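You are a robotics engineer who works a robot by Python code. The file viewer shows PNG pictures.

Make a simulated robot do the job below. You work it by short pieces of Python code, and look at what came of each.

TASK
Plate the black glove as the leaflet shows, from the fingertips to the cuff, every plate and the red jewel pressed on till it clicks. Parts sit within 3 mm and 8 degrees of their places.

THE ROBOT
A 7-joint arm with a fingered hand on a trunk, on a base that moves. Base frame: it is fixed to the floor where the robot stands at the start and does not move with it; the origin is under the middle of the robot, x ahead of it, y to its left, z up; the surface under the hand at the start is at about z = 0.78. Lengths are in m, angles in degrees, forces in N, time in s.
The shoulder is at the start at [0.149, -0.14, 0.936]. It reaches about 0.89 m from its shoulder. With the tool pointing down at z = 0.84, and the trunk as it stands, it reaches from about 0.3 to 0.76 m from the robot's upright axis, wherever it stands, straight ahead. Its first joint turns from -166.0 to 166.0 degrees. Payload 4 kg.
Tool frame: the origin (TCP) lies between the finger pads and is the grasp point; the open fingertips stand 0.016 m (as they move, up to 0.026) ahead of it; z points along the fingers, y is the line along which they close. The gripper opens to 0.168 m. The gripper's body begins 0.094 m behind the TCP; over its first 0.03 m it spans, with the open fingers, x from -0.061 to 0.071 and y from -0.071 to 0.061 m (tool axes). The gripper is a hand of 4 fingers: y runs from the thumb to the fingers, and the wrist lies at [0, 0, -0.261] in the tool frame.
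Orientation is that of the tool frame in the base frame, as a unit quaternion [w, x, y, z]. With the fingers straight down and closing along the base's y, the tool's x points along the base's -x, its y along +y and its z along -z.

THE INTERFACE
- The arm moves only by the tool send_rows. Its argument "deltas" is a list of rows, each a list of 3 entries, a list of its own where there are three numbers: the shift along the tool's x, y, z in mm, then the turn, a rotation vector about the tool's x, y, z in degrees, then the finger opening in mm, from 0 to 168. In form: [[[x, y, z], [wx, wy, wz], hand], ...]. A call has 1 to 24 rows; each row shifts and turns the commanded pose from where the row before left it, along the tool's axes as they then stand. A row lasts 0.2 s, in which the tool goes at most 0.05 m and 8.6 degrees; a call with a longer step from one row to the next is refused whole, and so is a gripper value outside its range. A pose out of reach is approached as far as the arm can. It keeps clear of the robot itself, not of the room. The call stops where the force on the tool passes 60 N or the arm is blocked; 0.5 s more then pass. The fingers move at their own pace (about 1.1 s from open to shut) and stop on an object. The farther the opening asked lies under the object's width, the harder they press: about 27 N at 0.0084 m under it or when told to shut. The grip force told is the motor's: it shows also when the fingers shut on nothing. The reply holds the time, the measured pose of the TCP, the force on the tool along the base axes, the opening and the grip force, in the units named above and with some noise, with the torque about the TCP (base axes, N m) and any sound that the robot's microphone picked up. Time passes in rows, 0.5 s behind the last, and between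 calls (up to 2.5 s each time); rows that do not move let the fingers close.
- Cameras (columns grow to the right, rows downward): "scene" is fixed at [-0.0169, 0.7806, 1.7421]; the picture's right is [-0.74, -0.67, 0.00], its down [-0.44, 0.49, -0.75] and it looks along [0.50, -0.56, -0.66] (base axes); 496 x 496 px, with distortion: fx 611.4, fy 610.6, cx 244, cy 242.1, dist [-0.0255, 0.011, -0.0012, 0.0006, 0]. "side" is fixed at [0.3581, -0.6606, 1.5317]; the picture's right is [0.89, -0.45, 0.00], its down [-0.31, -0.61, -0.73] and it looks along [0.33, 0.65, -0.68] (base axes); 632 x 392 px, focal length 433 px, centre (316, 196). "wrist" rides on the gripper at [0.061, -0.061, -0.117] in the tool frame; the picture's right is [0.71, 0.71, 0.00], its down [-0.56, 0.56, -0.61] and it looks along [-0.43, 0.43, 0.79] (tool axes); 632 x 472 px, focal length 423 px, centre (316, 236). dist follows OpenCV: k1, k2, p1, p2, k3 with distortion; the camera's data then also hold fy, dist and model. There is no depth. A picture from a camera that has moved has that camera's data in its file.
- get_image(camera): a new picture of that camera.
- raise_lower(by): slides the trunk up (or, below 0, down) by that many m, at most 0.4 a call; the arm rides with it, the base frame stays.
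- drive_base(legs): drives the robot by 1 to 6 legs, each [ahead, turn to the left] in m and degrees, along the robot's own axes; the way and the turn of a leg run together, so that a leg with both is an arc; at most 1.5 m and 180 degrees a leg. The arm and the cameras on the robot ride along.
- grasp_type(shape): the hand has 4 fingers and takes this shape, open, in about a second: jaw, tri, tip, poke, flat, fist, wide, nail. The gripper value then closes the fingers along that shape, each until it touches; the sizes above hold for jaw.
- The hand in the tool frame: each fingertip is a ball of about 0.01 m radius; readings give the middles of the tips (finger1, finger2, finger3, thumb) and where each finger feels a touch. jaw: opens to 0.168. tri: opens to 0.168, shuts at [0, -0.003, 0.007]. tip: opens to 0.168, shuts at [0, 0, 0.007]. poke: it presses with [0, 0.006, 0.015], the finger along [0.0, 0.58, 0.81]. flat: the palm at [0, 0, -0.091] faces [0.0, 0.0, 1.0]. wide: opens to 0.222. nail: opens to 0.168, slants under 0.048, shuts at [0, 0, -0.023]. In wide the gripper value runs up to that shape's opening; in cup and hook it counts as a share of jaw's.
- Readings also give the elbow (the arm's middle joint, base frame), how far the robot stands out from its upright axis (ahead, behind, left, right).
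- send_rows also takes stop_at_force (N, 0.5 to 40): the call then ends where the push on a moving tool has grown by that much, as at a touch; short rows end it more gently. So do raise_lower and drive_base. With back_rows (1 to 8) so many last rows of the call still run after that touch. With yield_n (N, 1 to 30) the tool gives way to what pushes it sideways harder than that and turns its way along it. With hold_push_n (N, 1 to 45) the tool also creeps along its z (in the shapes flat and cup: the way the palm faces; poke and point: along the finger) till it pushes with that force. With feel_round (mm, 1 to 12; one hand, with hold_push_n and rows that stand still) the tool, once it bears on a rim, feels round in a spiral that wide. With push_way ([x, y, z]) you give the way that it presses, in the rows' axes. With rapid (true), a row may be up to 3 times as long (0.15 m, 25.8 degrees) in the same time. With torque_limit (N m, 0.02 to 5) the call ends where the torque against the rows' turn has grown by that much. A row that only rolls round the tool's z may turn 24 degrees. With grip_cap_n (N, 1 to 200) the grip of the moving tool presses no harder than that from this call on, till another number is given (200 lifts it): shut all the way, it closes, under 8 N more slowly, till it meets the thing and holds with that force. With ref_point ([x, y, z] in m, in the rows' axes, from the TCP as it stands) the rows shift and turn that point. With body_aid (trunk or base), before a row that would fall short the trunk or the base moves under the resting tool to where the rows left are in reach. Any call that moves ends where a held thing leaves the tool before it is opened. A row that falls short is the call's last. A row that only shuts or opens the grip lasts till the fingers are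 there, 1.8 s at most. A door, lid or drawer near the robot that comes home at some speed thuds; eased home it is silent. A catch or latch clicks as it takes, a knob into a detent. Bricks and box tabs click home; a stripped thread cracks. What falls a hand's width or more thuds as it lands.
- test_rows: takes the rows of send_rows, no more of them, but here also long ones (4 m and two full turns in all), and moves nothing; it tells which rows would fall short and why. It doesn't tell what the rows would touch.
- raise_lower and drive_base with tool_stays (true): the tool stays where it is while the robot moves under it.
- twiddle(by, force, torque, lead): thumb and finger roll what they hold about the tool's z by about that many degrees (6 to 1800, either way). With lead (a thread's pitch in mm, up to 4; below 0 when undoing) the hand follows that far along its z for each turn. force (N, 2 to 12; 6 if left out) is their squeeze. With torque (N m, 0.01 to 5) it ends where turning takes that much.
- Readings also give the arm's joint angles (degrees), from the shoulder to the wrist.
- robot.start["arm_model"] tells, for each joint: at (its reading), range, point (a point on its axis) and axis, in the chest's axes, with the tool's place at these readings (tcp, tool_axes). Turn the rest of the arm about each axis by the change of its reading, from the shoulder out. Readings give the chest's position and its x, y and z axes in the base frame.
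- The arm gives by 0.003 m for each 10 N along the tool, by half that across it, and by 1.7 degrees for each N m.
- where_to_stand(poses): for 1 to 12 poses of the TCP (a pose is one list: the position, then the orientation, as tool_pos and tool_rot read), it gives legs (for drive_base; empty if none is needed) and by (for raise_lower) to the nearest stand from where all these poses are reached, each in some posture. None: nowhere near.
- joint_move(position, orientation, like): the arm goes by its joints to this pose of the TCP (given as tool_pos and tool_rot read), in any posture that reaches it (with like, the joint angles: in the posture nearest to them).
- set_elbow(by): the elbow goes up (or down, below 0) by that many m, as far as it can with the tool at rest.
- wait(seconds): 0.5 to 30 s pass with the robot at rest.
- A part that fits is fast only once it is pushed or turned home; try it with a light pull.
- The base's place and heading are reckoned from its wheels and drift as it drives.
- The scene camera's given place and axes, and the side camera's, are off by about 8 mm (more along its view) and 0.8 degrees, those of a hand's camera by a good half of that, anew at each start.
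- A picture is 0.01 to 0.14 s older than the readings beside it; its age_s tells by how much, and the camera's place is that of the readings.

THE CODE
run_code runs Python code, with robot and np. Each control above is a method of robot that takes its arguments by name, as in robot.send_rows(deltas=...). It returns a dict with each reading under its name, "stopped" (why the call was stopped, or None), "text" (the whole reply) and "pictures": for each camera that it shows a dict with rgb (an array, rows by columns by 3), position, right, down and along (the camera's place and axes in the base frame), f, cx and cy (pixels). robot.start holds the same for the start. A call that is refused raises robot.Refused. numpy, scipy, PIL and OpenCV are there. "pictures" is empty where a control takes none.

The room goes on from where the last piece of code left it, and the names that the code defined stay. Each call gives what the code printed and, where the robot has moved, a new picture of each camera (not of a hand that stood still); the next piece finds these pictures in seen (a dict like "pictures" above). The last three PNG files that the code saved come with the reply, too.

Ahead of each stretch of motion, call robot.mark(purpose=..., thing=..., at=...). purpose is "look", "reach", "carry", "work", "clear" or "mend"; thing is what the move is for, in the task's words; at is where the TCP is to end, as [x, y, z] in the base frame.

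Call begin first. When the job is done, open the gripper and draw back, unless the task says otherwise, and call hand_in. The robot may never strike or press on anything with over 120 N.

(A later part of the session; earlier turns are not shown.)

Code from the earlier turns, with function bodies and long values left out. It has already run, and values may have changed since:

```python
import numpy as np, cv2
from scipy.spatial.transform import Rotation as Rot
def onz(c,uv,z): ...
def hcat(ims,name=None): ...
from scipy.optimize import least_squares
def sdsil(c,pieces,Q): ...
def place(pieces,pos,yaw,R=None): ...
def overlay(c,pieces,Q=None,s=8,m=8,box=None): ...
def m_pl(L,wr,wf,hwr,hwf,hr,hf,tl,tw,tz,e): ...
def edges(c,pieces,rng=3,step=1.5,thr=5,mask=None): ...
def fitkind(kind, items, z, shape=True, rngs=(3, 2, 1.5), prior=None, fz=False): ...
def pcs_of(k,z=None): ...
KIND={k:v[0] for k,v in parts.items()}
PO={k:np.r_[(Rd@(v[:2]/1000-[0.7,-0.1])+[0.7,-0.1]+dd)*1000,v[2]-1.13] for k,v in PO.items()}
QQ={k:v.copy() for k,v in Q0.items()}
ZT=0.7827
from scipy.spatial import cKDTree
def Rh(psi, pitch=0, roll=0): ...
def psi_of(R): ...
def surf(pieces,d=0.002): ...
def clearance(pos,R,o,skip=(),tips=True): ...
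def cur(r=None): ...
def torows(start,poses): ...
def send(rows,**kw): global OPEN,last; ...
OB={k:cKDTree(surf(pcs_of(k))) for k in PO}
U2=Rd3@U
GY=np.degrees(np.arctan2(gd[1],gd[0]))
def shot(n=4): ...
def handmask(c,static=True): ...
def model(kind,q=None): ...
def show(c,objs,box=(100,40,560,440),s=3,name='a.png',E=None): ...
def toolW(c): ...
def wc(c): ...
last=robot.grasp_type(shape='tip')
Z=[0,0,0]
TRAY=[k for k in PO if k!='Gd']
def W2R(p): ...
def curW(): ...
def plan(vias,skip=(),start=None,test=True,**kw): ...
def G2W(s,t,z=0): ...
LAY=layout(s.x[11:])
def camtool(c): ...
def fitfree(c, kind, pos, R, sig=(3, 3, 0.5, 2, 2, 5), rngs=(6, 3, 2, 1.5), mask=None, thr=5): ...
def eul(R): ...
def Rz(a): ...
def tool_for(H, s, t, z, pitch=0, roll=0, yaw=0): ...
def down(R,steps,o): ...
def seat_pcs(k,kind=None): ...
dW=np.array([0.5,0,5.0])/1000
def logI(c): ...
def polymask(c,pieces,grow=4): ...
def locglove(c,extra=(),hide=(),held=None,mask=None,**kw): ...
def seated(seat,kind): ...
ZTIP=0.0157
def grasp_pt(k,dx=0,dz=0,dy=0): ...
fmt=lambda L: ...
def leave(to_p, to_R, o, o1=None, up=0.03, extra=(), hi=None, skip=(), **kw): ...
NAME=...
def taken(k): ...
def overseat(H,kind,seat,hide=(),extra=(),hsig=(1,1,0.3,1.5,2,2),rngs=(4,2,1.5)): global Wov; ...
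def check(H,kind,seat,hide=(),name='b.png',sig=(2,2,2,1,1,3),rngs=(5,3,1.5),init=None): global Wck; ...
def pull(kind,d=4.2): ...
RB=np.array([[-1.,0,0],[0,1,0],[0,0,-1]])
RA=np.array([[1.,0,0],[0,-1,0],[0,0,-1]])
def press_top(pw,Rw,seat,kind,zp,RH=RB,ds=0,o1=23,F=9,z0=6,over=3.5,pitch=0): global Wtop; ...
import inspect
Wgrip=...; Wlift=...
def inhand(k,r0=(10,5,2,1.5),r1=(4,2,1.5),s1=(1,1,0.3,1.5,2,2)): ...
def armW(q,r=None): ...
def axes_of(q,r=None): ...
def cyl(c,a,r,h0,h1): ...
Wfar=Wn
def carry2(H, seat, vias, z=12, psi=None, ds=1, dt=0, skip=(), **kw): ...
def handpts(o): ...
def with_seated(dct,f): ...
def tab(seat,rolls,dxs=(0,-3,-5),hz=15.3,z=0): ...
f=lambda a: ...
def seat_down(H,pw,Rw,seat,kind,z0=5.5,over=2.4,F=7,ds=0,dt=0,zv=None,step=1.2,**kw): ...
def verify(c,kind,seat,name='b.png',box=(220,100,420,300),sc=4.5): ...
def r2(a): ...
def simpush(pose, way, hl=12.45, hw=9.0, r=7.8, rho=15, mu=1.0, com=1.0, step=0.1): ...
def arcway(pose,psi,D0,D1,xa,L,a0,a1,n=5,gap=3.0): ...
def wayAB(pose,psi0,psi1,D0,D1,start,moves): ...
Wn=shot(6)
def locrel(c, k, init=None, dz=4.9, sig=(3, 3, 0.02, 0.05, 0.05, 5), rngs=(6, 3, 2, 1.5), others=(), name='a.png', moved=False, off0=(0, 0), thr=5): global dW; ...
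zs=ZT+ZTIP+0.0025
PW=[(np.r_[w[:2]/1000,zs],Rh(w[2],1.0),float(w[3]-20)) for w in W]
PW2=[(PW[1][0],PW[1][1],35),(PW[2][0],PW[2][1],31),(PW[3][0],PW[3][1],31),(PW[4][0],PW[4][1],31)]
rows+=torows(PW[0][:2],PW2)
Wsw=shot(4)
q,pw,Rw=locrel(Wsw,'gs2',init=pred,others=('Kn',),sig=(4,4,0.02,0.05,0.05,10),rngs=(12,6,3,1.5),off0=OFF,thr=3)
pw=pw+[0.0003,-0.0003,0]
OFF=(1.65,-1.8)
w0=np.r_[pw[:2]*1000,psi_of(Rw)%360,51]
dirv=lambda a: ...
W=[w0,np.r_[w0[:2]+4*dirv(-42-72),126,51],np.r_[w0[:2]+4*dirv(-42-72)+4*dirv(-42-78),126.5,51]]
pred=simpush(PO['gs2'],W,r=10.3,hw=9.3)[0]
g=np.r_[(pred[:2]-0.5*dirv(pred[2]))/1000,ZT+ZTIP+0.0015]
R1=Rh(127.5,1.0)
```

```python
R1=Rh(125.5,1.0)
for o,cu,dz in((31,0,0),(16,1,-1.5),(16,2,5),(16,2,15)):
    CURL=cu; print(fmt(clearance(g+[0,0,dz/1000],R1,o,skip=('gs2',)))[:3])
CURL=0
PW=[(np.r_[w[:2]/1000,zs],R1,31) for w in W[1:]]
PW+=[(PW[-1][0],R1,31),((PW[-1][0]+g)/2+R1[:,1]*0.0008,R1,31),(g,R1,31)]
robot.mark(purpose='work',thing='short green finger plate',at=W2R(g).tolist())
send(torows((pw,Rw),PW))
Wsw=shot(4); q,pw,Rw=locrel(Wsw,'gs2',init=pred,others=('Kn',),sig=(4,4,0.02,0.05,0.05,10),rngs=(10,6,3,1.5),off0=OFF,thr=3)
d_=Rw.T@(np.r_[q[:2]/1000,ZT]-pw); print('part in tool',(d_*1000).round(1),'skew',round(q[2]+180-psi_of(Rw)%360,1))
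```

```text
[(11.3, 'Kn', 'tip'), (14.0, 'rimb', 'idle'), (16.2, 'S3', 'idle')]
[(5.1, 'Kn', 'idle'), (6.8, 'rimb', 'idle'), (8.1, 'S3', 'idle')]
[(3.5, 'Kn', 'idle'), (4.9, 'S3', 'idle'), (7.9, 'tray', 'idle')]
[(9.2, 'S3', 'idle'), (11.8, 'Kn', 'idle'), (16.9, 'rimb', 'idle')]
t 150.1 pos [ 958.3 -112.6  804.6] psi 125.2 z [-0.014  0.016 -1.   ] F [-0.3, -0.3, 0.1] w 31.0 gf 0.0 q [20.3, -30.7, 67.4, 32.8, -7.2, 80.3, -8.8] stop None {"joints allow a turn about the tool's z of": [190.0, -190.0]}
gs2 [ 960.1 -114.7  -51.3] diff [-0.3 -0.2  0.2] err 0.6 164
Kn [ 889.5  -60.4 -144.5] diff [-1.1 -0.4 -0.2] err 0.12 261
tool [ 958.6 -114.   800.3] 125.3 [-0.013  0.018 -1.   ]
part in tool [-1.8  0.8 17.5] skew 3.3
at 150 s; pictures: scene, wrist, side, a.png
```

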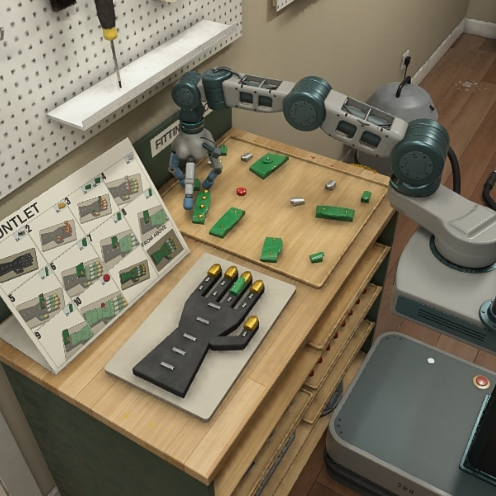

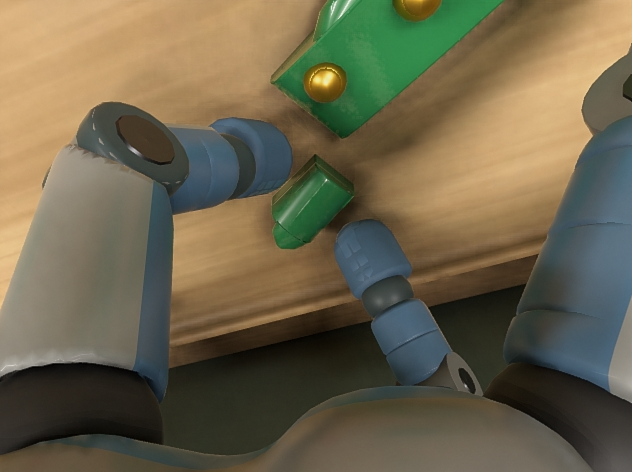

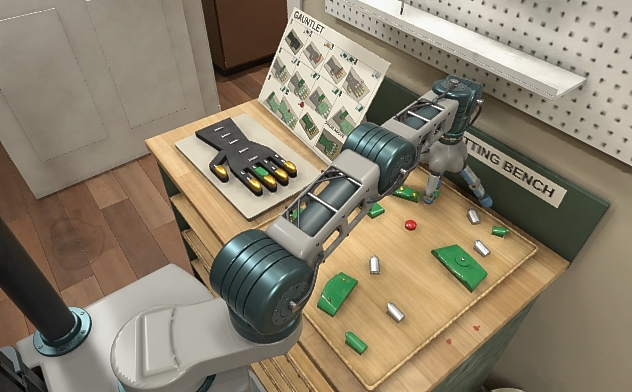

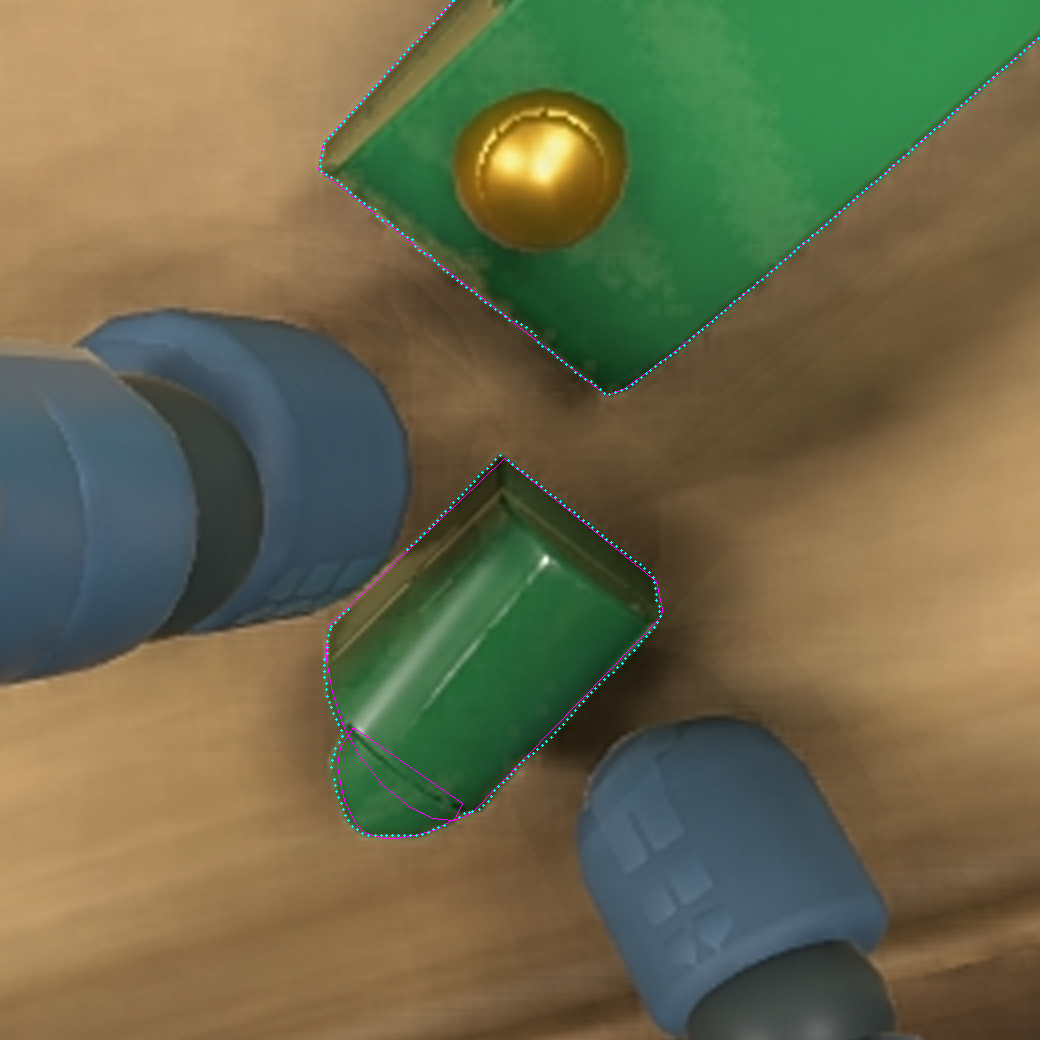

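```python
PO['gs2']=q
def pinch(k,R1,o,lift=(2,5,9,9),nshut=2,first=None,cap=5,push=3,nwait=3):
    global Wgrip,Wlift
    way=[round(float(x),4) for x in R1.T@np.array([0,0,-1.])]
    robot.mark(purpose='reach',thing=NAME[KIND[k]],at=(cur()[0]-[0,0,0.0015]).tolist())
    send([[first or Z,Z,o]]+[[Z,Z,o]]*(nwait-1)+[[Z,Z,0]]*nshut,hold_push_n=push,grip_cap_n=cap,push_way=way); print(last['fingertips'])
    Wgrip=shot(1)
    if last['stopped'] or not lift: return
    robot.mark(purpose='carry',thing=NAME[KIND[k]],at=(cur()[0]+[0,0,sum(lift)/1000]).tolist())
    send(down(R1,[-x for x in lift],0)); print(last['fingertips']); Wlift=shot(4)
pinch('gs2',R1,31,first=[-0.6,0.6,0])
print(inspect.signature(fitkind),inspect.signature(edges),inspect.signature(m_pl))
```

```text
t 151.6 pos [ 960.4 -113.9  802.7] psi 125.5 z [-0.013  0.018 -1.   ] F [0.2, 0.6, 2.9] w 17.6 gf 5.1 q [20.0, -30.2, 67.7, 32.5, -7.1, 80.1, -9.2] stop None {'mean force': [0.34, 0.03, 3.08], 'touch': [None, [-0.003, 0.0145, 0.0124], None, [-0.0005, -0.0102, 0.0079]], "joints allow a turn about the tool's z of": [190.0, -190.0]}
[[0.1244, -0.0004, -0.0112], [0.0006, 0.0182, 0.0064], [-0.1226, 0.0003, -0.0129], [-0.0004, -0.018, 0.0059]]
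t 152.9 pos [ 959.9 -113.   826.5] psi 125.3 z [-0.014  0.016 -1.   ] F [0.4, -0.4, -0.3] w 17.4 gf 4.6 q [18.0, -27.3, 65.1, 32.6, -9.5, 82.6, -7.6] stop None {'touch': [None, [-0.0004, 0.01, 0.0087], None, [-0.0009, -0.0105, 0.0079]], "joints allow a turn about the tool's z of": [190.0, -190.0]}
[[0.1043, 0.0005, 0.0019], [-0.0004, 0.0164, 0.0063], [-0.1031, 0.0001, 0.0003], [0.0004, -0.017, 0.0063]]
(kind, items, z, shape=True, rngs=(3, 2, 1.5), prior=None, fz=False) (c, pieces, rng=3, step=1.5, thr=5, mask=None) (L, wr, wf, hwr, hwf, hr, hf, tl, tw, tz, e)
at 153 s; pictures: scene, wrist, side
```

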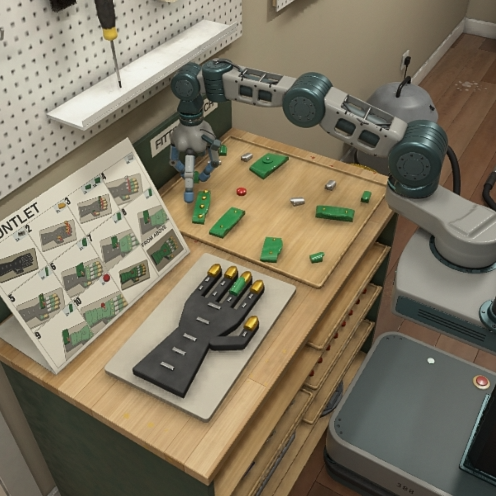

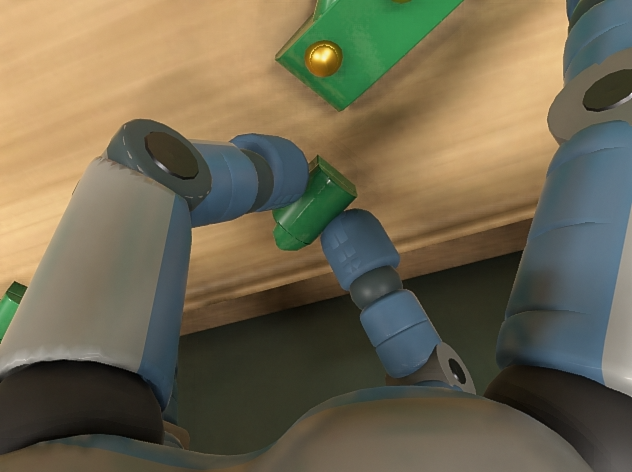

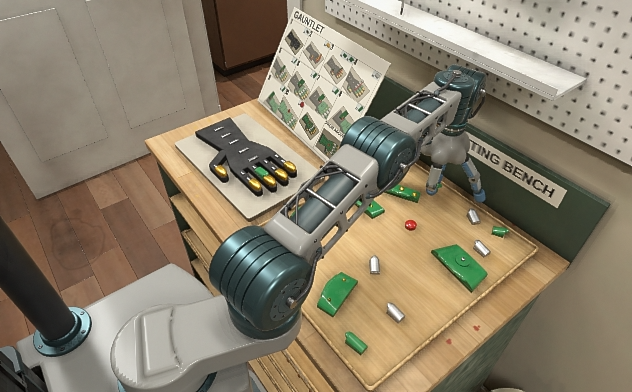

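```python
def camrel(c,dz,off0=(0,0)):
    global dW
    old=dW.copy(); dW=np.array([0.0005-off0[0]/1000,-off0[1]/1000,dz/1000])
    try: cc=wc(c)
    finally: dW=old
    cc['mask']=handmask(c); return cc
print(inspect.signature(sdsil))
cA_=camrel(Wsw,4.3,OFF); E=edges(cA_,place(model('short'),np.r_[q[:2]/1000,ZT],q[2]),rng=3,thr=3,mask=cA_['mask']); print(type(E),np.shape(E))
print(np.round(sdsil(cA_,place(model('short'),np.r_[q[:2]/1000,ZT],q[2]),E),1)[:20] if True else '')
```

```text
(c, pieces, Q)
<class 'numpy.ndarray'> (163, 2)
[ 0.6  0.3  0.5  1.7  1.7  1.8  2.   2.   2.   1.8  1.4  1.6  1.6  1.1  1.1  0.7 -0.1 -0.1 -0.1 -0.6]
at 153 s; pictures: none, as the robot has not moved
```

```python
def refit_shape(kind,items,sq=1.0,rngs=(3,2,1.5),thr=3):
    # items: (camera with mask, position, R, sigma of the six pose offsets in mm and degrees)
    q0=np.array(QQ[kind],float); n=len(q0); x=np.zeros(n+6*len(items)); sg_=np.r_[np.full(n,sq),np.concatenate([it[3] for it in items])]; sg_[n-1]=0.2 if kind!='gold' else sq
    def pcs(x,i):
        c,p,R,_=items[i]; d=x[n+6*i:n+6*i+6]; return place(model(kind,q0+x[:n]),p+d[:3]/1000,0,Rot.from_rotvec(np.radians(d[3:])).as_matrix()@R)
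    for rg in rngs:
        Es=[edges(it[0],pcs(x,i),rng=rg,thr=thr,mask=it[0]['mask']) for i,it in enumerate(items)]
        r=least_squares(lambda x:np.concatenate([sdsil(items[i][0],pcs(x,i),Es[i])/0.6 for i in range(len(items))]+[x/sg_]),x,loss='soft_l1',x_scale=sg_,diff_step=None,max_nfev=15); x=r.x
    print('shape',(q0+x[:n]).round(2)); print('poses',x[n:].reshape(-1,6).round(2)); print([round(float(np.median(abs(sdsil(items[i][0],pcs(x,i),Es[i])))),2) for i in range(len(items))])
    hcat([overlay(items[i][0],pcs(x,i),Es[i],4) for i in range(len(items))],'a.png')
    return q0+x[:n]
ST=np.array([3,3,0.3,0.1,0.1,3.])
items=[(cA_,np.r_[q[:2]/1000,ZT],Rz(q[2]),ST),(camrel(Wn,4.3),np.array([0.9704,-0.0922,ZT]),Rz(-12.2),ST),(camrel(Wfar,4.9,(1.0,0)),np.array([0.9715,-0.0934,ZT]),Rz(-12.5),ST)]
qs=refit_shape('short',items); print(QQ['short'].round(2))
```

```text
shape [25.22 19.42 21.17  5.04 -0.04 13.63 17.46  7.13 14.51 13.74  2.89]
poses [[ 0.07 -0.24 -0.    0.02 -0.01  1.14]
 [-0.04 -0.05 -0.02  0.05 -0.01  0.34]
 [-0.6   0.48  0.03 -0.03 -0.02  0.28]]
[0.2, 0.25, 0.18]
[24.9  19.81 21.57  5.12 -0.04 11.04 19.31  6.37 13.46 13.26  2.12]
at 153 s; pictures: a.png
```

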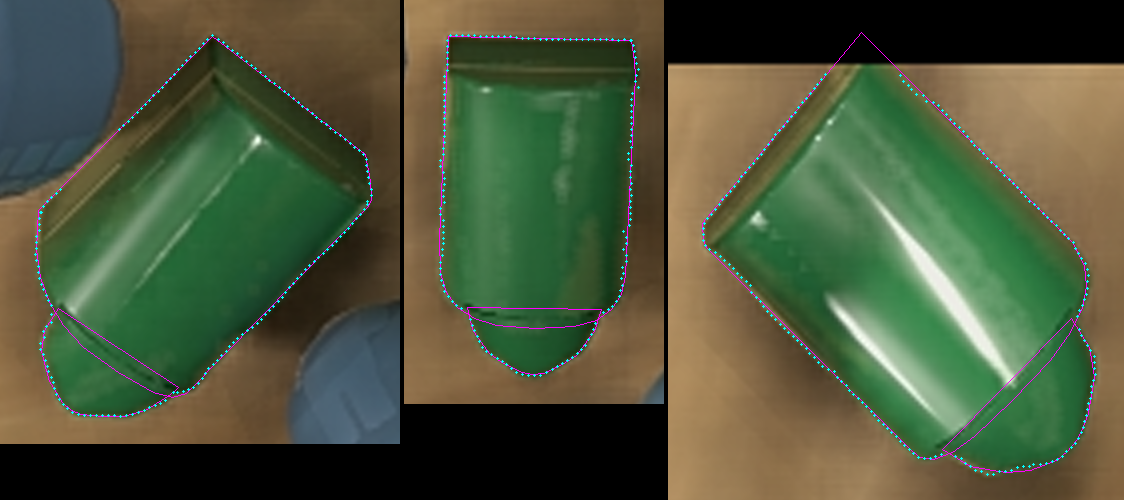

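```python
QQ['short']=qs.copy(); ql=qs.copy(); ql[0]=36.2; QQ['long']=ql
c2=locglove(Wck,hide=('M2',),mask=handmask(Wck)|polymask(wc(Wck),seat_pcs('M2','long'),6)); c2['mask']=handmask(Wck)
ql2=refit_shape('long',[(c2,G2W(*LAY['M2']),Rz(GY),np.array([.5,.5,.3,.1,.1,.3]))],sq=0.3); QQ['long']=ql2
for k in TRAY:
    if KIND[k] in('short','long'): OB[k]=cKDTree(surf(pcs_of(k)))
seated('M2','long')
def inhand2(k,H0,sig=(2,1.5,0.15,1.5,2,4),rngs=(6,3,2,1.5),c=None,name='b.png',thr=4):
    ct=camtool(c or Wlift); a,b,E,p,e=fitfree(ct,KIND.get(k,k),*H0,sig=sig,rngs=rngs,thr=thr); print('in hand',(a*1000).round(2),eul(RB.T@b),eul(RA.T@b),'err',round(e,2),len(E))
    if name: hcat([overlay(ct,place(model(KIND.get(k,k)),a,0,b),E,5)],name)
    return a,b
H=inhand2('gs2',(np.array([-0.0012,0,0.0154]),R1.T@Rz(q[2])))
taken('gs2'); CURL=2
for roll in(0,3,5,7): print(roll,[fmt(clearance(*tool_for(H,*LAY['I2'],z,roll=roll),17.5,skip=('glove','ribs')))[0] for z in(0,1,2.5)])
```

```text
located: shift [1.45 0.21 0.66] [0.01 0.22 0.22] n 624 med 0.51
shape [36.18 19.5  21.59  4.93 -0.04 13.39 17.95  7.18 14.63 13.76  2.85]
poses [[ 0.03 -0.07  0.08 -0.02 -0.    0.69]]
[0.18]
in hand [-1.26  0.54 16.09] [ 3.27 -2.56 -0.06] [-176.73   -2.56   -0.06] err 0.17 110
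0 [(-5.1, 'onM2', 'tip'), (-4.3, 'onM2', 'tip'), (-3.7, 'onM2', 'tip')]
3 [(-3.7, 'onM2', 'tip'), (-3.3, 'onM2', 'tip'), (-2.7, 'onM2', 'tip')]
5 [(-3.1, 'onM2', 'tip'), (-2.7, 'onM2', 'tip'), (-2.0, 'onM2', 'tip')]
7 [(-2.4, 'onM2', 'tip'), (-2.0, 'onM2', 'tip'), (-1.3, 'onM2', 'tip')]
at 153 s; pictures: a.png, b.png
```

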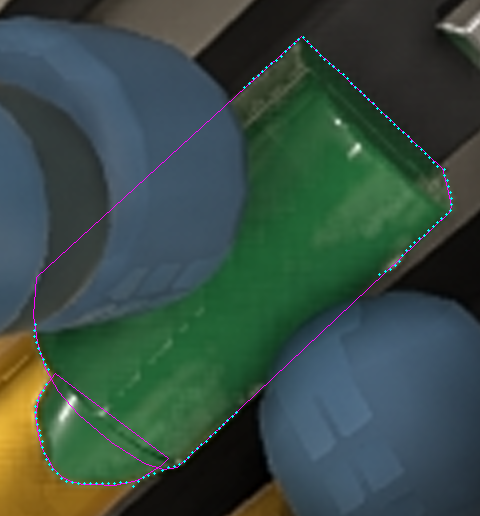

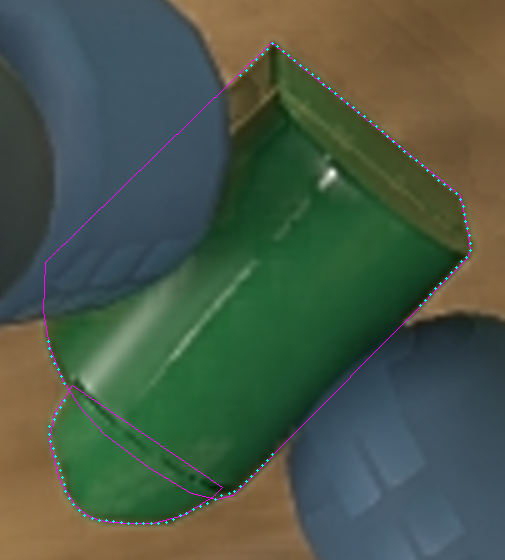

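```python
H=inhand2('gs2',(np.array([-0.0012,0,0.0156]),H[1]),sig=(2,1.5,0.02,1.5,2,4),name=None)
rows,p1=carry2(H,'I2',[(0.950,-0.112,0.832,0.02),(0.86,-0.07,0.842,0.3),(0.74,0.01,0.864,0.7)],z=17,ds=-0.5,roll=5)
robot.mark(purpose='carry',thing='short green finger plate',at=W2R(p1).tolist())
send(rows)
H,pw,Rw=overseat(H,'short','I2',hsig=(1,1,0.02,1.5,2,2))
```

```text
in hand [-1.09  0.26 15.61] [ 3.   -3.15 -0.24] [-177.     -3.15   -0.24] err 0.19 113
15 rows, clearance (np.float64(7.2), 'onM2', 'tip', 14)
every row is in reach
t 156.3 pos [573.  118.  850.8] psi 99.7 z [ 0.08   0.073 -0.994] F [0.6, 0.2, 0.3] w 17.6 gf 5.3 q [35.9, -103.6, 37.3, 78.0, 6.9, 59.4, 61.1] stop None {'touch': [None, [-0.0013, 0.01, 0.0084], None, [0.0002, -0.0097, 0.0087]], "joints allow a turn about the tool's z of": [110.0, -230.0]}
in hand moved [-0.32  0.15  0.    0.39  0.81 -0.48] 0.23 [-0.76  0.39 15.62]
located: shift [ 0.58 -0.32 -0.47] [-0.26  0.13 -0.01] n 536 med 0.49
I2 s,t,z [-0.77 -0.95 17.19] yaw,pitch,roll [0.2  0.56 5.43]
dW [-1.  -0.1  5.8]
at 156 s; pictures: scene, wrist, side, b.png
```

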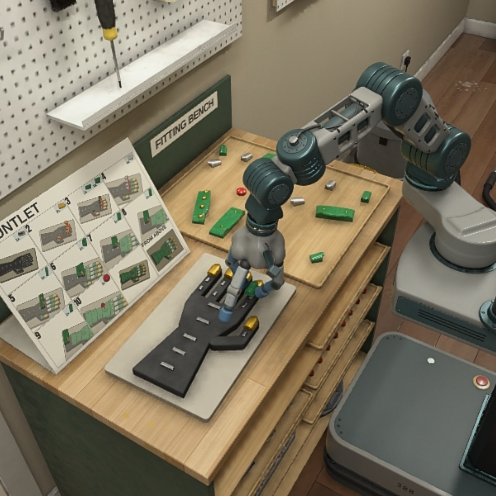

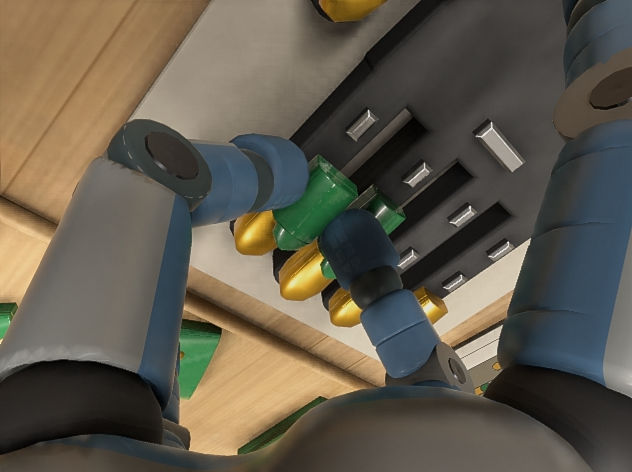

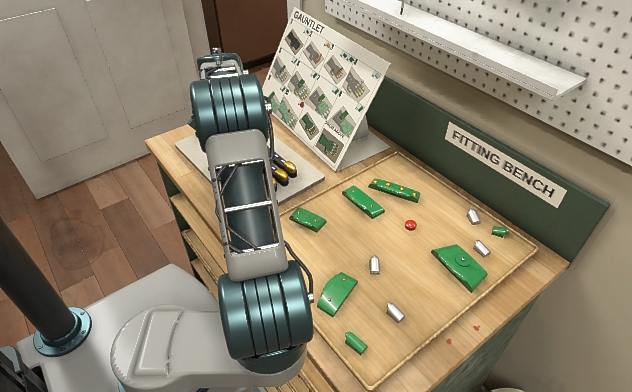

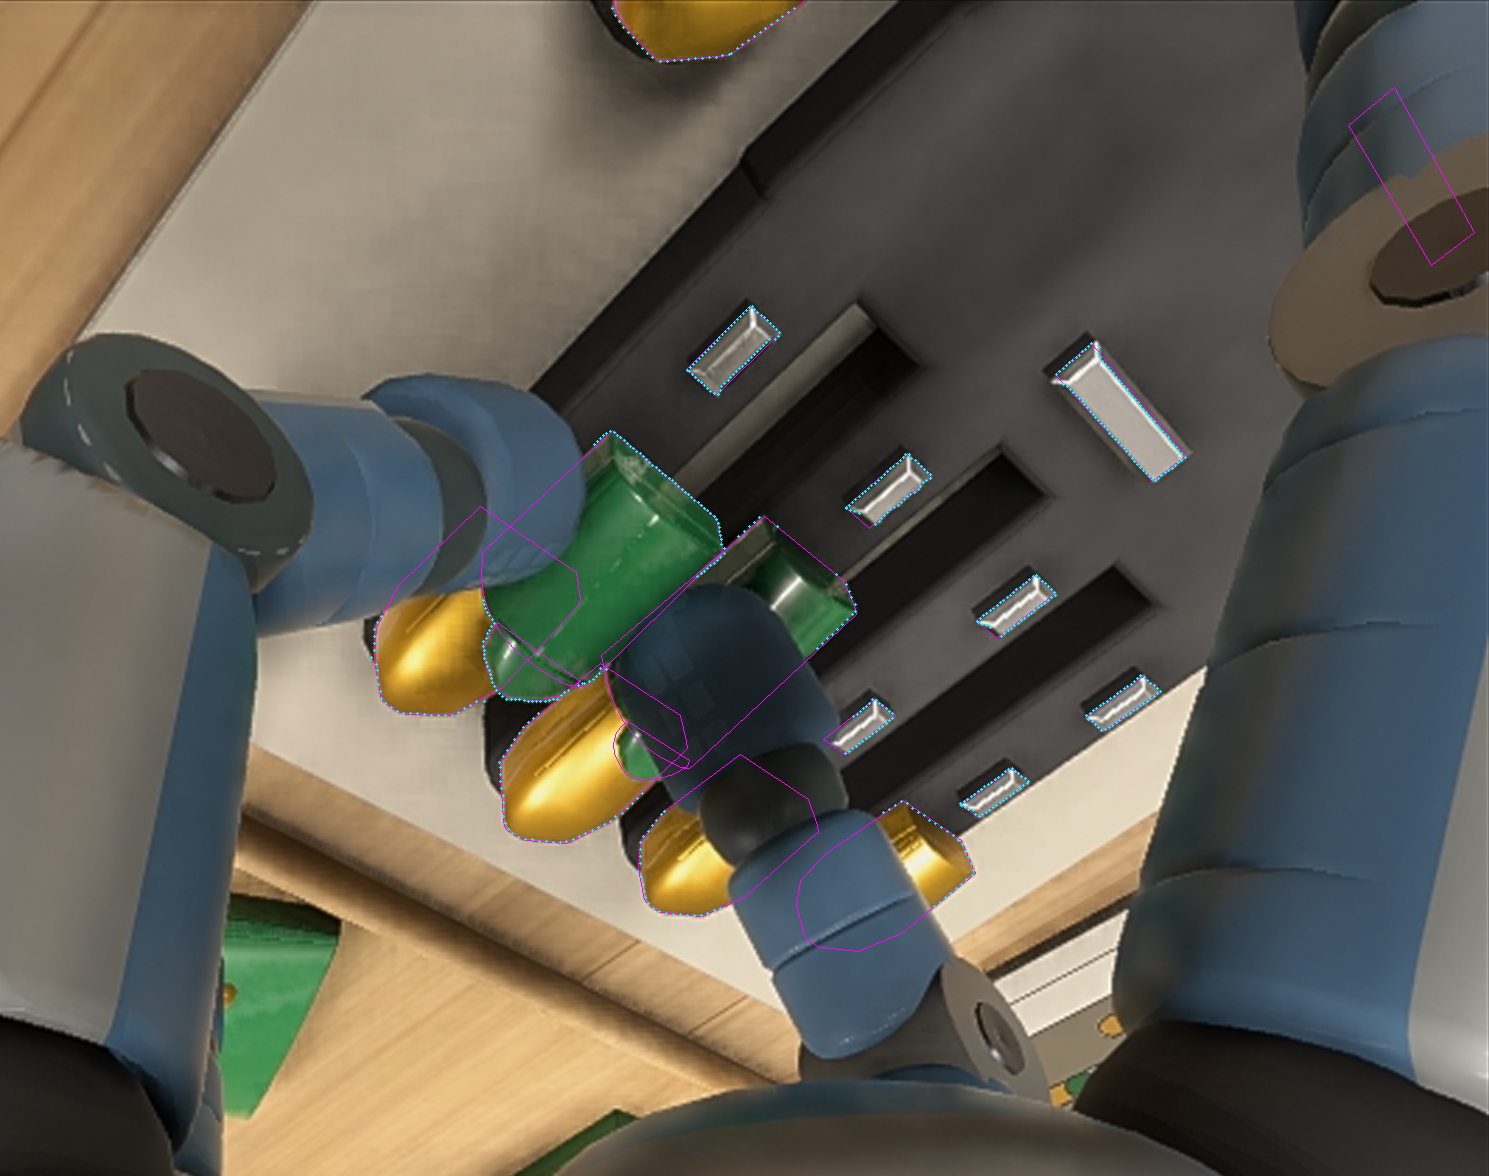

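```python
ok=seat_down(H,pw,Rw,'I2','short',zv=13,ds=-0.1,roll=4.5,over=2.2); print(ok,last['fingertips'])
if ok: pull('short',3.4)
pw,Rw,a,b=check(H,'short','I2',sig=(2,2,0.5,0.5,0.5,2),rngs=(3,2,1.5),name=None); verify(Wck,'short','I2')
```

```text
4 rows, clearance (np.float64(-1.9), 'onM2', 'tip', 3)
t 158.9 pos [574.3 116.8 833.8] psi 99.0 z [ 0.069  0.062 -0.996] F [-0.2, 0.6, 4.7] w 17.6 gf 5.3 q [35.5, -102.6, 39.3, 78.1, 5.6, 58.1, 62.2] stop None {'touch': [None, [-0.0012, 0.0157, 0.0084], None, [-0.0002, -0.0085, 0.0083]], "joints allow a turn about the tool's z of": [110.0, -230.0], 'heard': 'snap'}
True [[0.1028, 0.0006, 0.002], [-0.0004, 0.0164, 0.0063], [-0.1022, -0.0002, 0.0021], [0.0004, -0.0159, 0.0063]]
t 159.8 pos [574.5 116.8 832.8] psi 99.1 z [ 0.069  0.059 -0.996] F [-0.5, 0.9, -0.5] w 17.2 gf 4.7 q [35.4, -102.4, 39.2, 78.0, 5.6, 58.3, 62.2] stop None {'mean force': [0.01, 0.68, -0.05], 'touch': [None, [-0.0013, 0.0128, 0.0089], None, [0.0001, -0.0091, 0.008]], "joints allow a turn about the tool's z of": [110.0, -230.0]}
located: shift [ 1.24 -0.77  0.54] [-0.25  0.1  -0.01] n 591 med 0.62
seen I2 s,t,z [-0.08  0.25  0.06] yaw,pitch,roll [ 0.88 -0.28  0.06]
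as held I2 s,t,z [-0.37  0.29  0.63] yaw,pitch,roll [-0.41  0.03  4.48]
located: shift [ 1.24 -0.77  0.54] [-0.25  0.1  -0.01] n 591 med 0.62
I2 s,t,z [-0.07  0.28  0.  ] yaw,pitch,roll [ 0.99 -0.    0.  ]
err 0.28 103
at 160 s; pictures: scene, wrist, side, b.png
```

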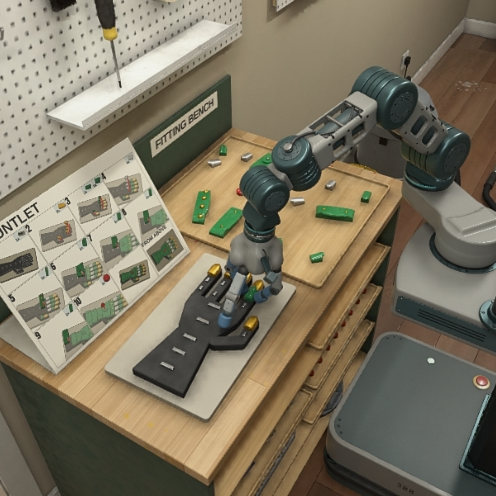

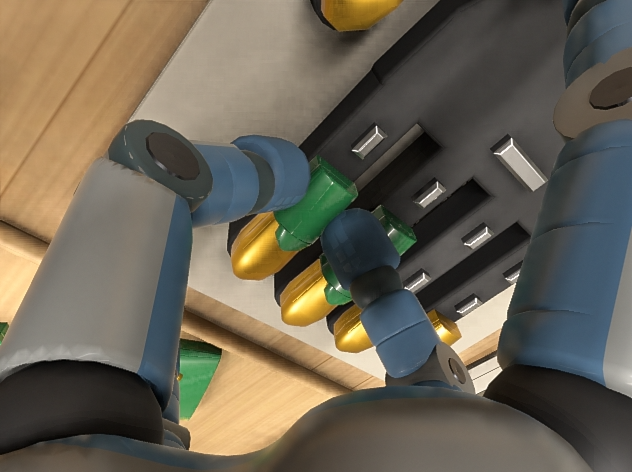

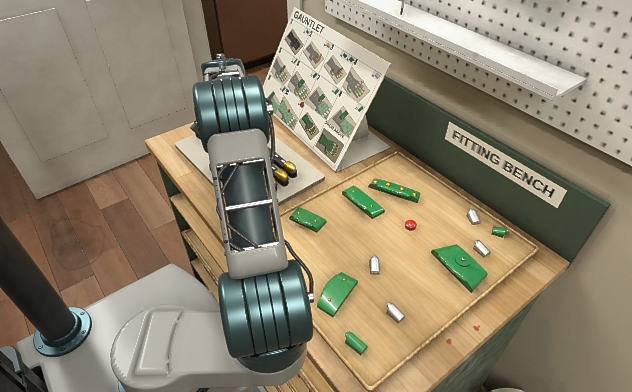

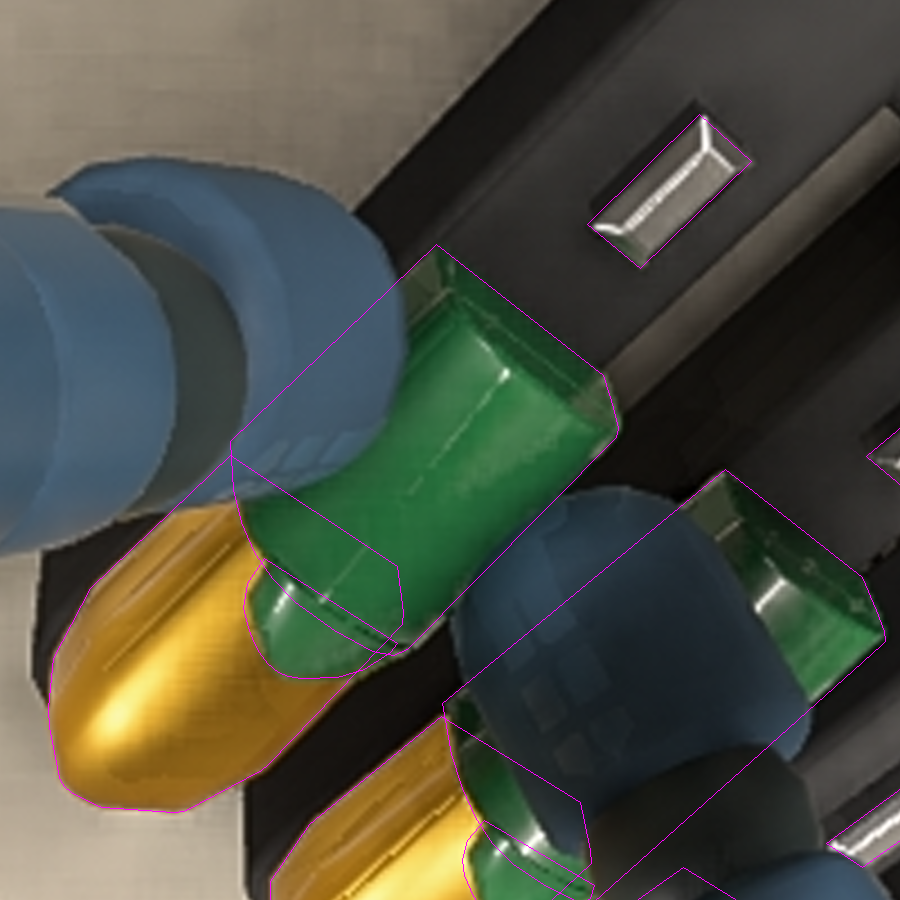

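```python
seated('I2','short'); OB['gs3']=cKDTree(surf(pcs_of('gs3'))); OB['S3']=cKDTree(surf(pcs_of('S3')))
def pull(kind,d=None):
    d=d or (3.0 if last['stopped'] else 4.8)
    robot.mark(purpose='work',thing=NAME[kind],at=(cur()[0]+[0,0,0.002]).tolist())
    send(down(cur()[1],[-d/2,-d/2,0,0],0))
print(Rh(119,0,5)[:,1].round(3),Rh(119,0,5)[:,2].round(3))
def reach(p,R):
    st=(*curW(),20); mid=(np.array([0.8,-0.1,0.85]),Rh(110),20); t=robot.test_rows(deltas=torows(st,[mid,(p,R,20)]))['text']; return t.split('\n')[0]
for psi,roll in((119,3),(119,4),(119,6),(121,4),(122,5)):
    R=Rh(psi,-1.5,roll); g=grasp_pt('gs3',-0.5,24*np.sin(np.radians(roll)))-R[:,1]*[1,1,0]*0.0035; out=[]
    for o,cu,dz in((28,0,0),(17,1,-0.5),(17,2,6)):
        CURL=cu; out.append(fmt(clearance(g+[0,0,dz/1000],R,o,skip=('gs3','tray')))[:3])
    print(psi,roll,g.round(4),reach(g,R),'|',reach(g+[0,0,0.022],R)); [print('   ',x) for x in out]
CURL=0
```

```text
[0.871 0.483 0.087] [ 0.076  0.042 -0.996]
119 3 [ 1.0134 -0.284   0.7997] every row is in reach | every row is in reach
    [(2.6, 'rimb', 'tip'), (2.8, 'backboard', 'finger'), (17.2, 'tray', 'idle')]
    [(3.7, 'backboard', 'finger'), (6.1, 'rimb', 'tip'), (9.0, 'tray', 'idle')]
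    [(3.7, 'backboard', 'finger'), (7.8, 'rimb', 'idle'), (7.8, 'tray', 'idle')]
119 4 [ 1.0134 -0.284   0.8001] every row is in reach | every row is in reach
    [(3.2, 'rimb', 'tip'), (3.5, 'backboard', 'finger'), (17.6, 'S4', 'finger')]
    [(4.4, 'backboard', 'finger'), (6.6, 'rimb', 'tip'), (9.4, 'tray', 'idle')]
    [(4.4, 'backboard', 'finger'), (8.2, 'rimb', 'idle'), (8.2, 'tray', 'idle')]
119 6 [ 1.0134 -0.284   0.8009] every row is in reach | every row is in reach
    [(4.4, 'rimb', 'tip'), (5.0, 'backboard', 'finger'), (16.9, 'S4', 'finger')]
    [(5.9, 'backboard', 'finger'), (7.4, 'rimb', 'tip'), (10.2, 'tray', 'idle')]
    [(6.0, 'backboard', 'finger'), (9.0, 'rimb', 'idle'), (9.0, 'tray', 'idle')]
121 4 [ 1.0135 -0.2841  0.8001] every row is in reach | every row is in reach
    [(3.3, 'rimb', 'tip'), (4.2, 'backboard', 'finger'), (17.6, 'tray', 'idle')]
    [(5.1, 'backboard', 'finger'), (6.7, 'rimb', 'tip'), (9.4, 'tray', 'idle')]
    [(5.1, 'backboard', 'finger'), (8.1, 'rimb', 'idle'), (8.2, 'tray', 'idle')]
122 5 [ 1.0135 -0.2842  0.8005] every row is in reach | every row is in reach
    [(4.0, 'rimb', 'tip'), (5.2, 'backboard', 'finger'), (18.0, 'tray', 'idle')]
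    [(6.1, 'backboard', 'finger'), (7.3, 'rimb', 'tip'), (9.8, 'tray', 'idle')]
    [(6.1, 'backboard', 'finger'), (8.6, 'tray', 'idle'), (8.7, 'rimb', 'idle')]
at 160 s; pictures: scene, wrist, side
```

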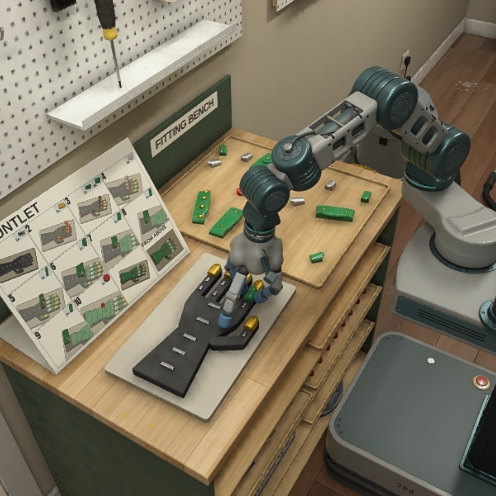

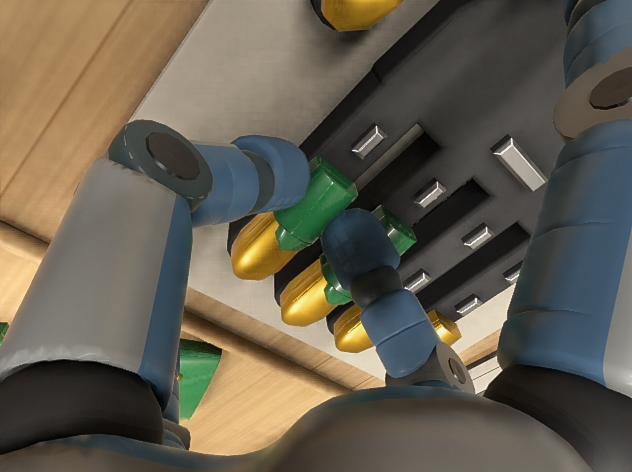

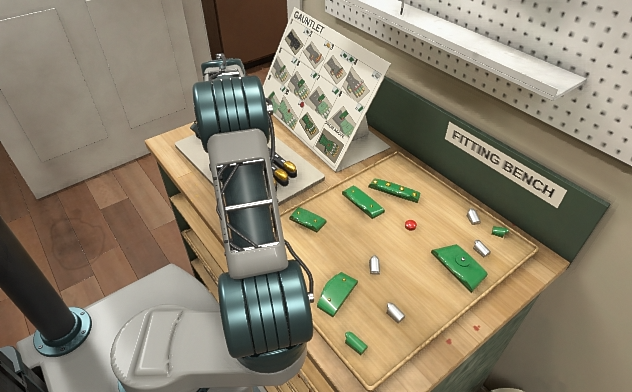

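```python
CURL=0
R1=Rh(121,-1.5,4.5); to=grasp_pt('gs3',-0.5,24)-R1[:,1]*[1,1,0]*0.009
ex=[(np.array([0.74,-0.04,0.858]),Rh(108),29),(np.array([0.88,-0.18,0.842]),Rh(115,0,2),29),(np.array([0.985,-0.272,0.831]),R1,29)]
rows=leave(to,R1,29,o1=22,up=0.028,hi=0.864,extra=ex,skip=('onI2','glove','ribs','onM2','onI1'))
robot.mark(purpose='reach',thing='short green finger plate',at=W2R(to).tolist())
send(rows)
Wn=shot(6); q,pw,Rw=locrel(Wn,'gs3',dz=4.4,others=('S3','S4'),off0=(1.0,-1.0),thr=3)
cc=camrel(Wn,4.4,(1.0,-1.0)); show(cc,[pcs_of(j) for j in TRAY],(0,0,632,472),2,'b.png')
```

```text
19 rows, clearance (np.float64(9.1), 'backboard', 'finger', 18)
every row is in reach
t 164.7 pos [1010.1 -287.5  826.3] psi 121.0 z [ 0.076  0.017 -0.997] F [0.2, -0.1, 0.1] w 28.6 gf 0.1 q [27.6, -21.7, 66.8, 29.8, -3.9, 78.8, -24.0] stop None {"joints allow a turn about the tool's z of": [200.0, -170.0]}
gs3 [1016.  -280.1  -50.5] diff [-0.8  2.6 -0.4] err 0.14 159
S3 [ 995.6 -223.5   71.6] diff [-0.9  1.6  0.8] err 0.22 180
S4 [ 946.5 -302.4   93.5] diff [-0.6  1.5 -1.7] err 0.27 90
tool [1011.  -288.   822.1] 120.9 [ 0.078  0.016 -0.997]
at 165 s; pictures: scene, wrist, side, a.png, b.png
```

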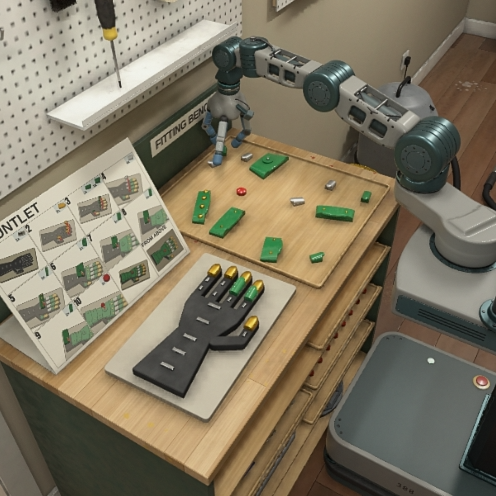

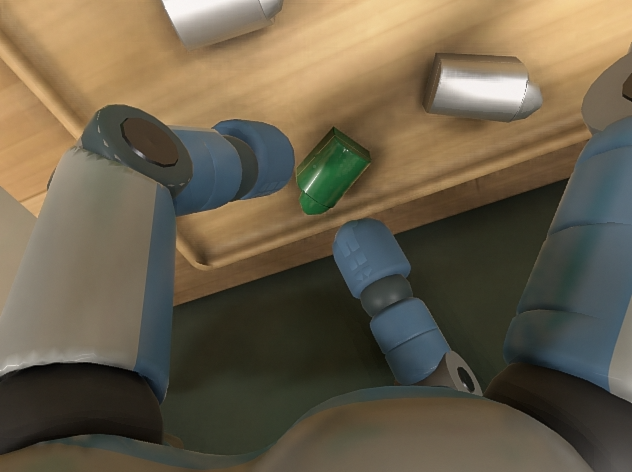

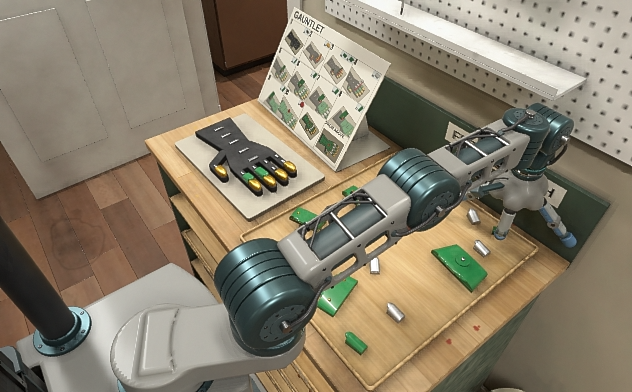

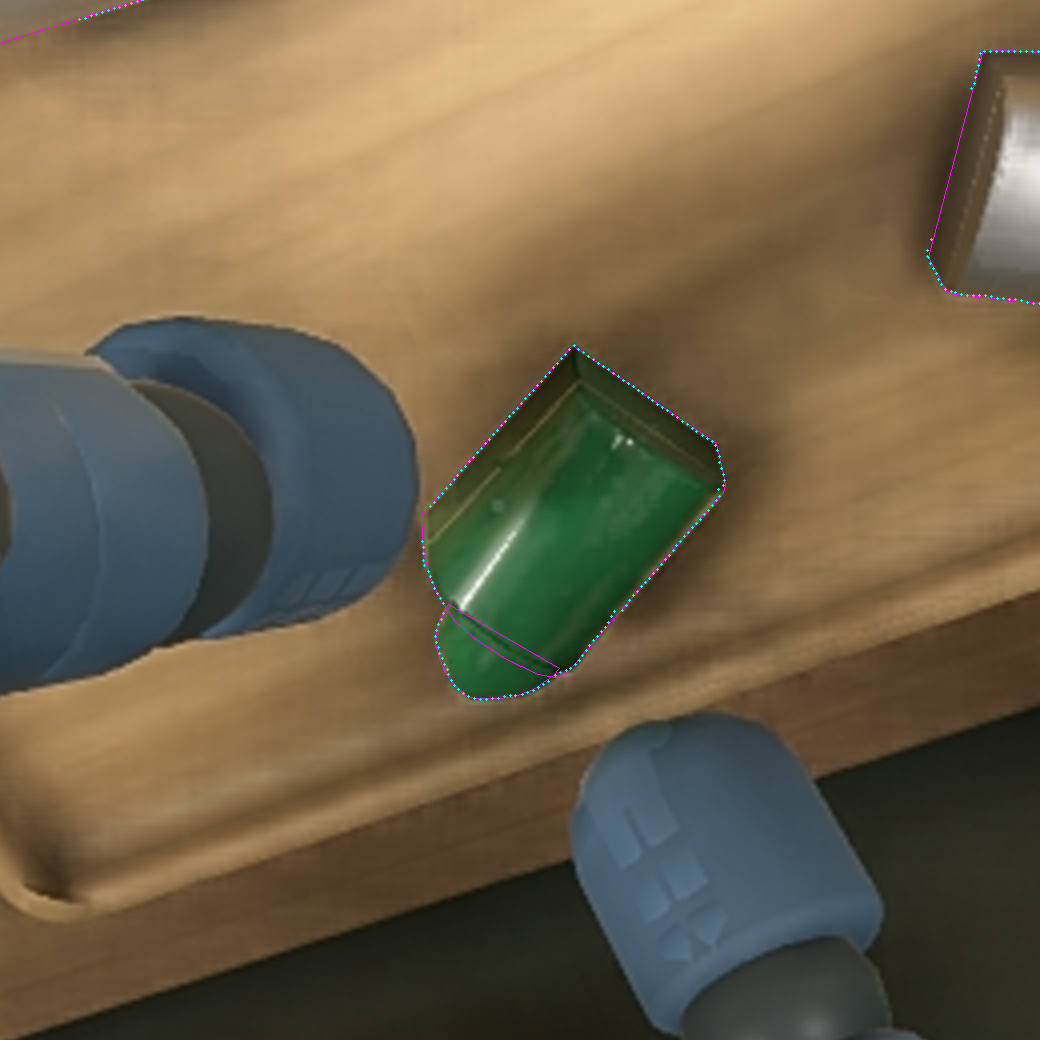

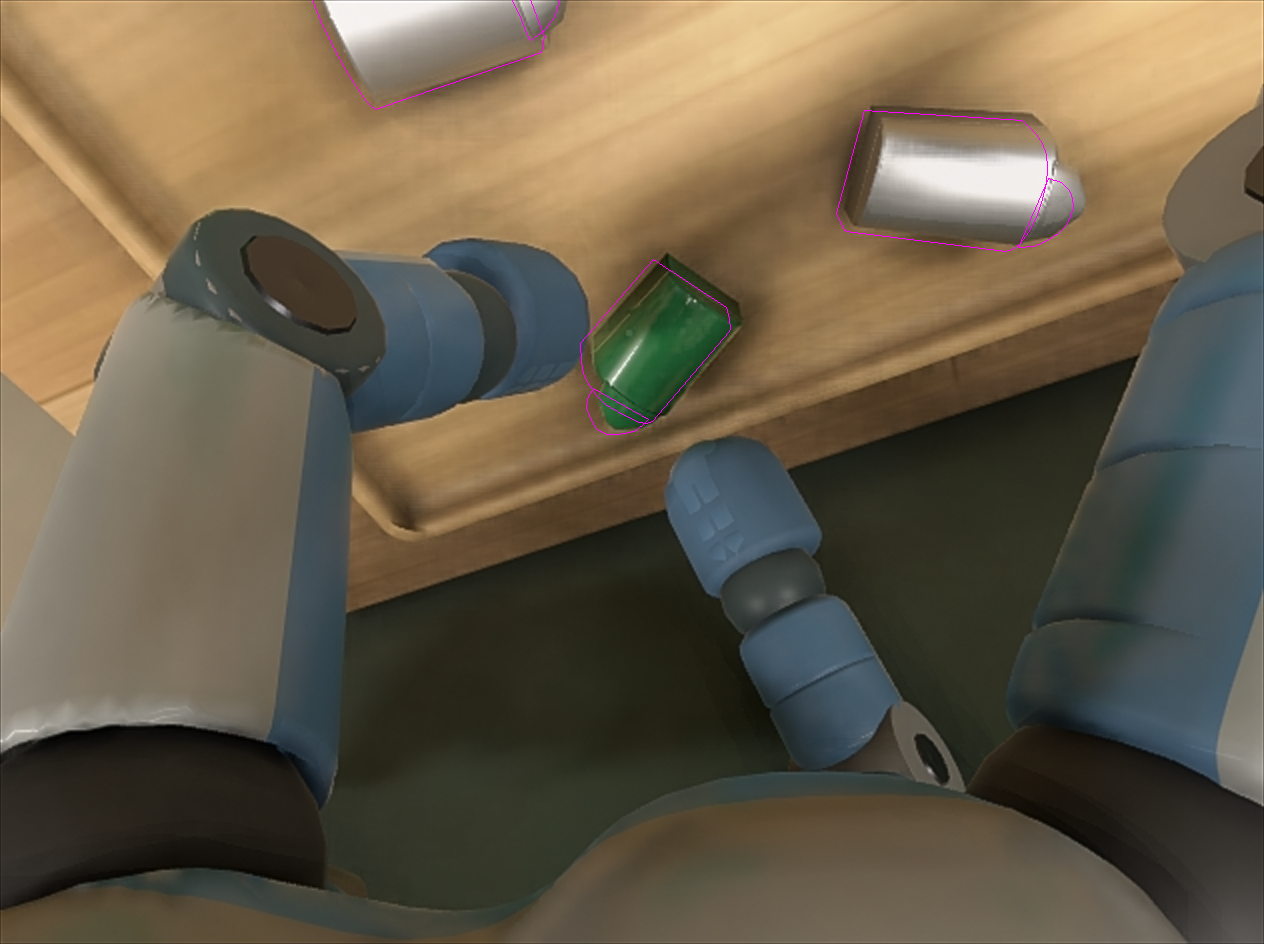

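```python
OFF=(1.75,-2.55); cc=camrel(Wn,4.4,OFF); pw=pw+[0.00075,-0.00155,0]; PO['gs3']=q+[0.75,-1.55,0]
CS3=cc; WS3=Wn
for px in [(215,268),(330,232),(450,190),(585,140)]: print('rim outer top u',(onz(cc,np.array([px],float),ZT+0.004)[0][:2]@U2[:2]).round(4))
for px in [(176,305),(330,255),(400,233),(565,181)]: print('board foot u',(onz(cc,np.array([px],float),ZT-0.003)[0][:2]@U2[:2]).round(4))
R1=Rh(122,-1.5,4.5); g=grasp_pt('gs3',0,24.5*np.sin(np.radians(4.5))+0.8)-R1[:,1]*[1,1,0]*0.003
CURL=0; print(g,fmt(clearance(g,R1,29,skip=('tray',)))[:4]); 
hp=handpts(29); Pw=g+hp[:,:3]/1000@R1.T
for tag in range(5): print(tag,round(float((1014-(Pw[hp[:,4]==tag]@U2*1000+hp[hp[:,4]==tag,3])).min()),1))
```

```text
rim outer top u 0.9865
rim outer top u 0.989
rim outer top u 0.9888
rim outer top u 0.9873
board foot u 1.0091
board foot u 1.0101
board foot u 1.011
board foot u 1.0128
[ 1.0143 -0.2833  0.8011] [(3.4, 'backboard', 'finger'), (3.5, 'gs3', 'tip'), (3.5, 'rimb', 'tip'), (18.7, 'tray', 'idle')]
0 19.9
1 2.3
2 5.5
3 11.3
4 127.2
at 165 s; pictures: none, as the robot has not moved
```

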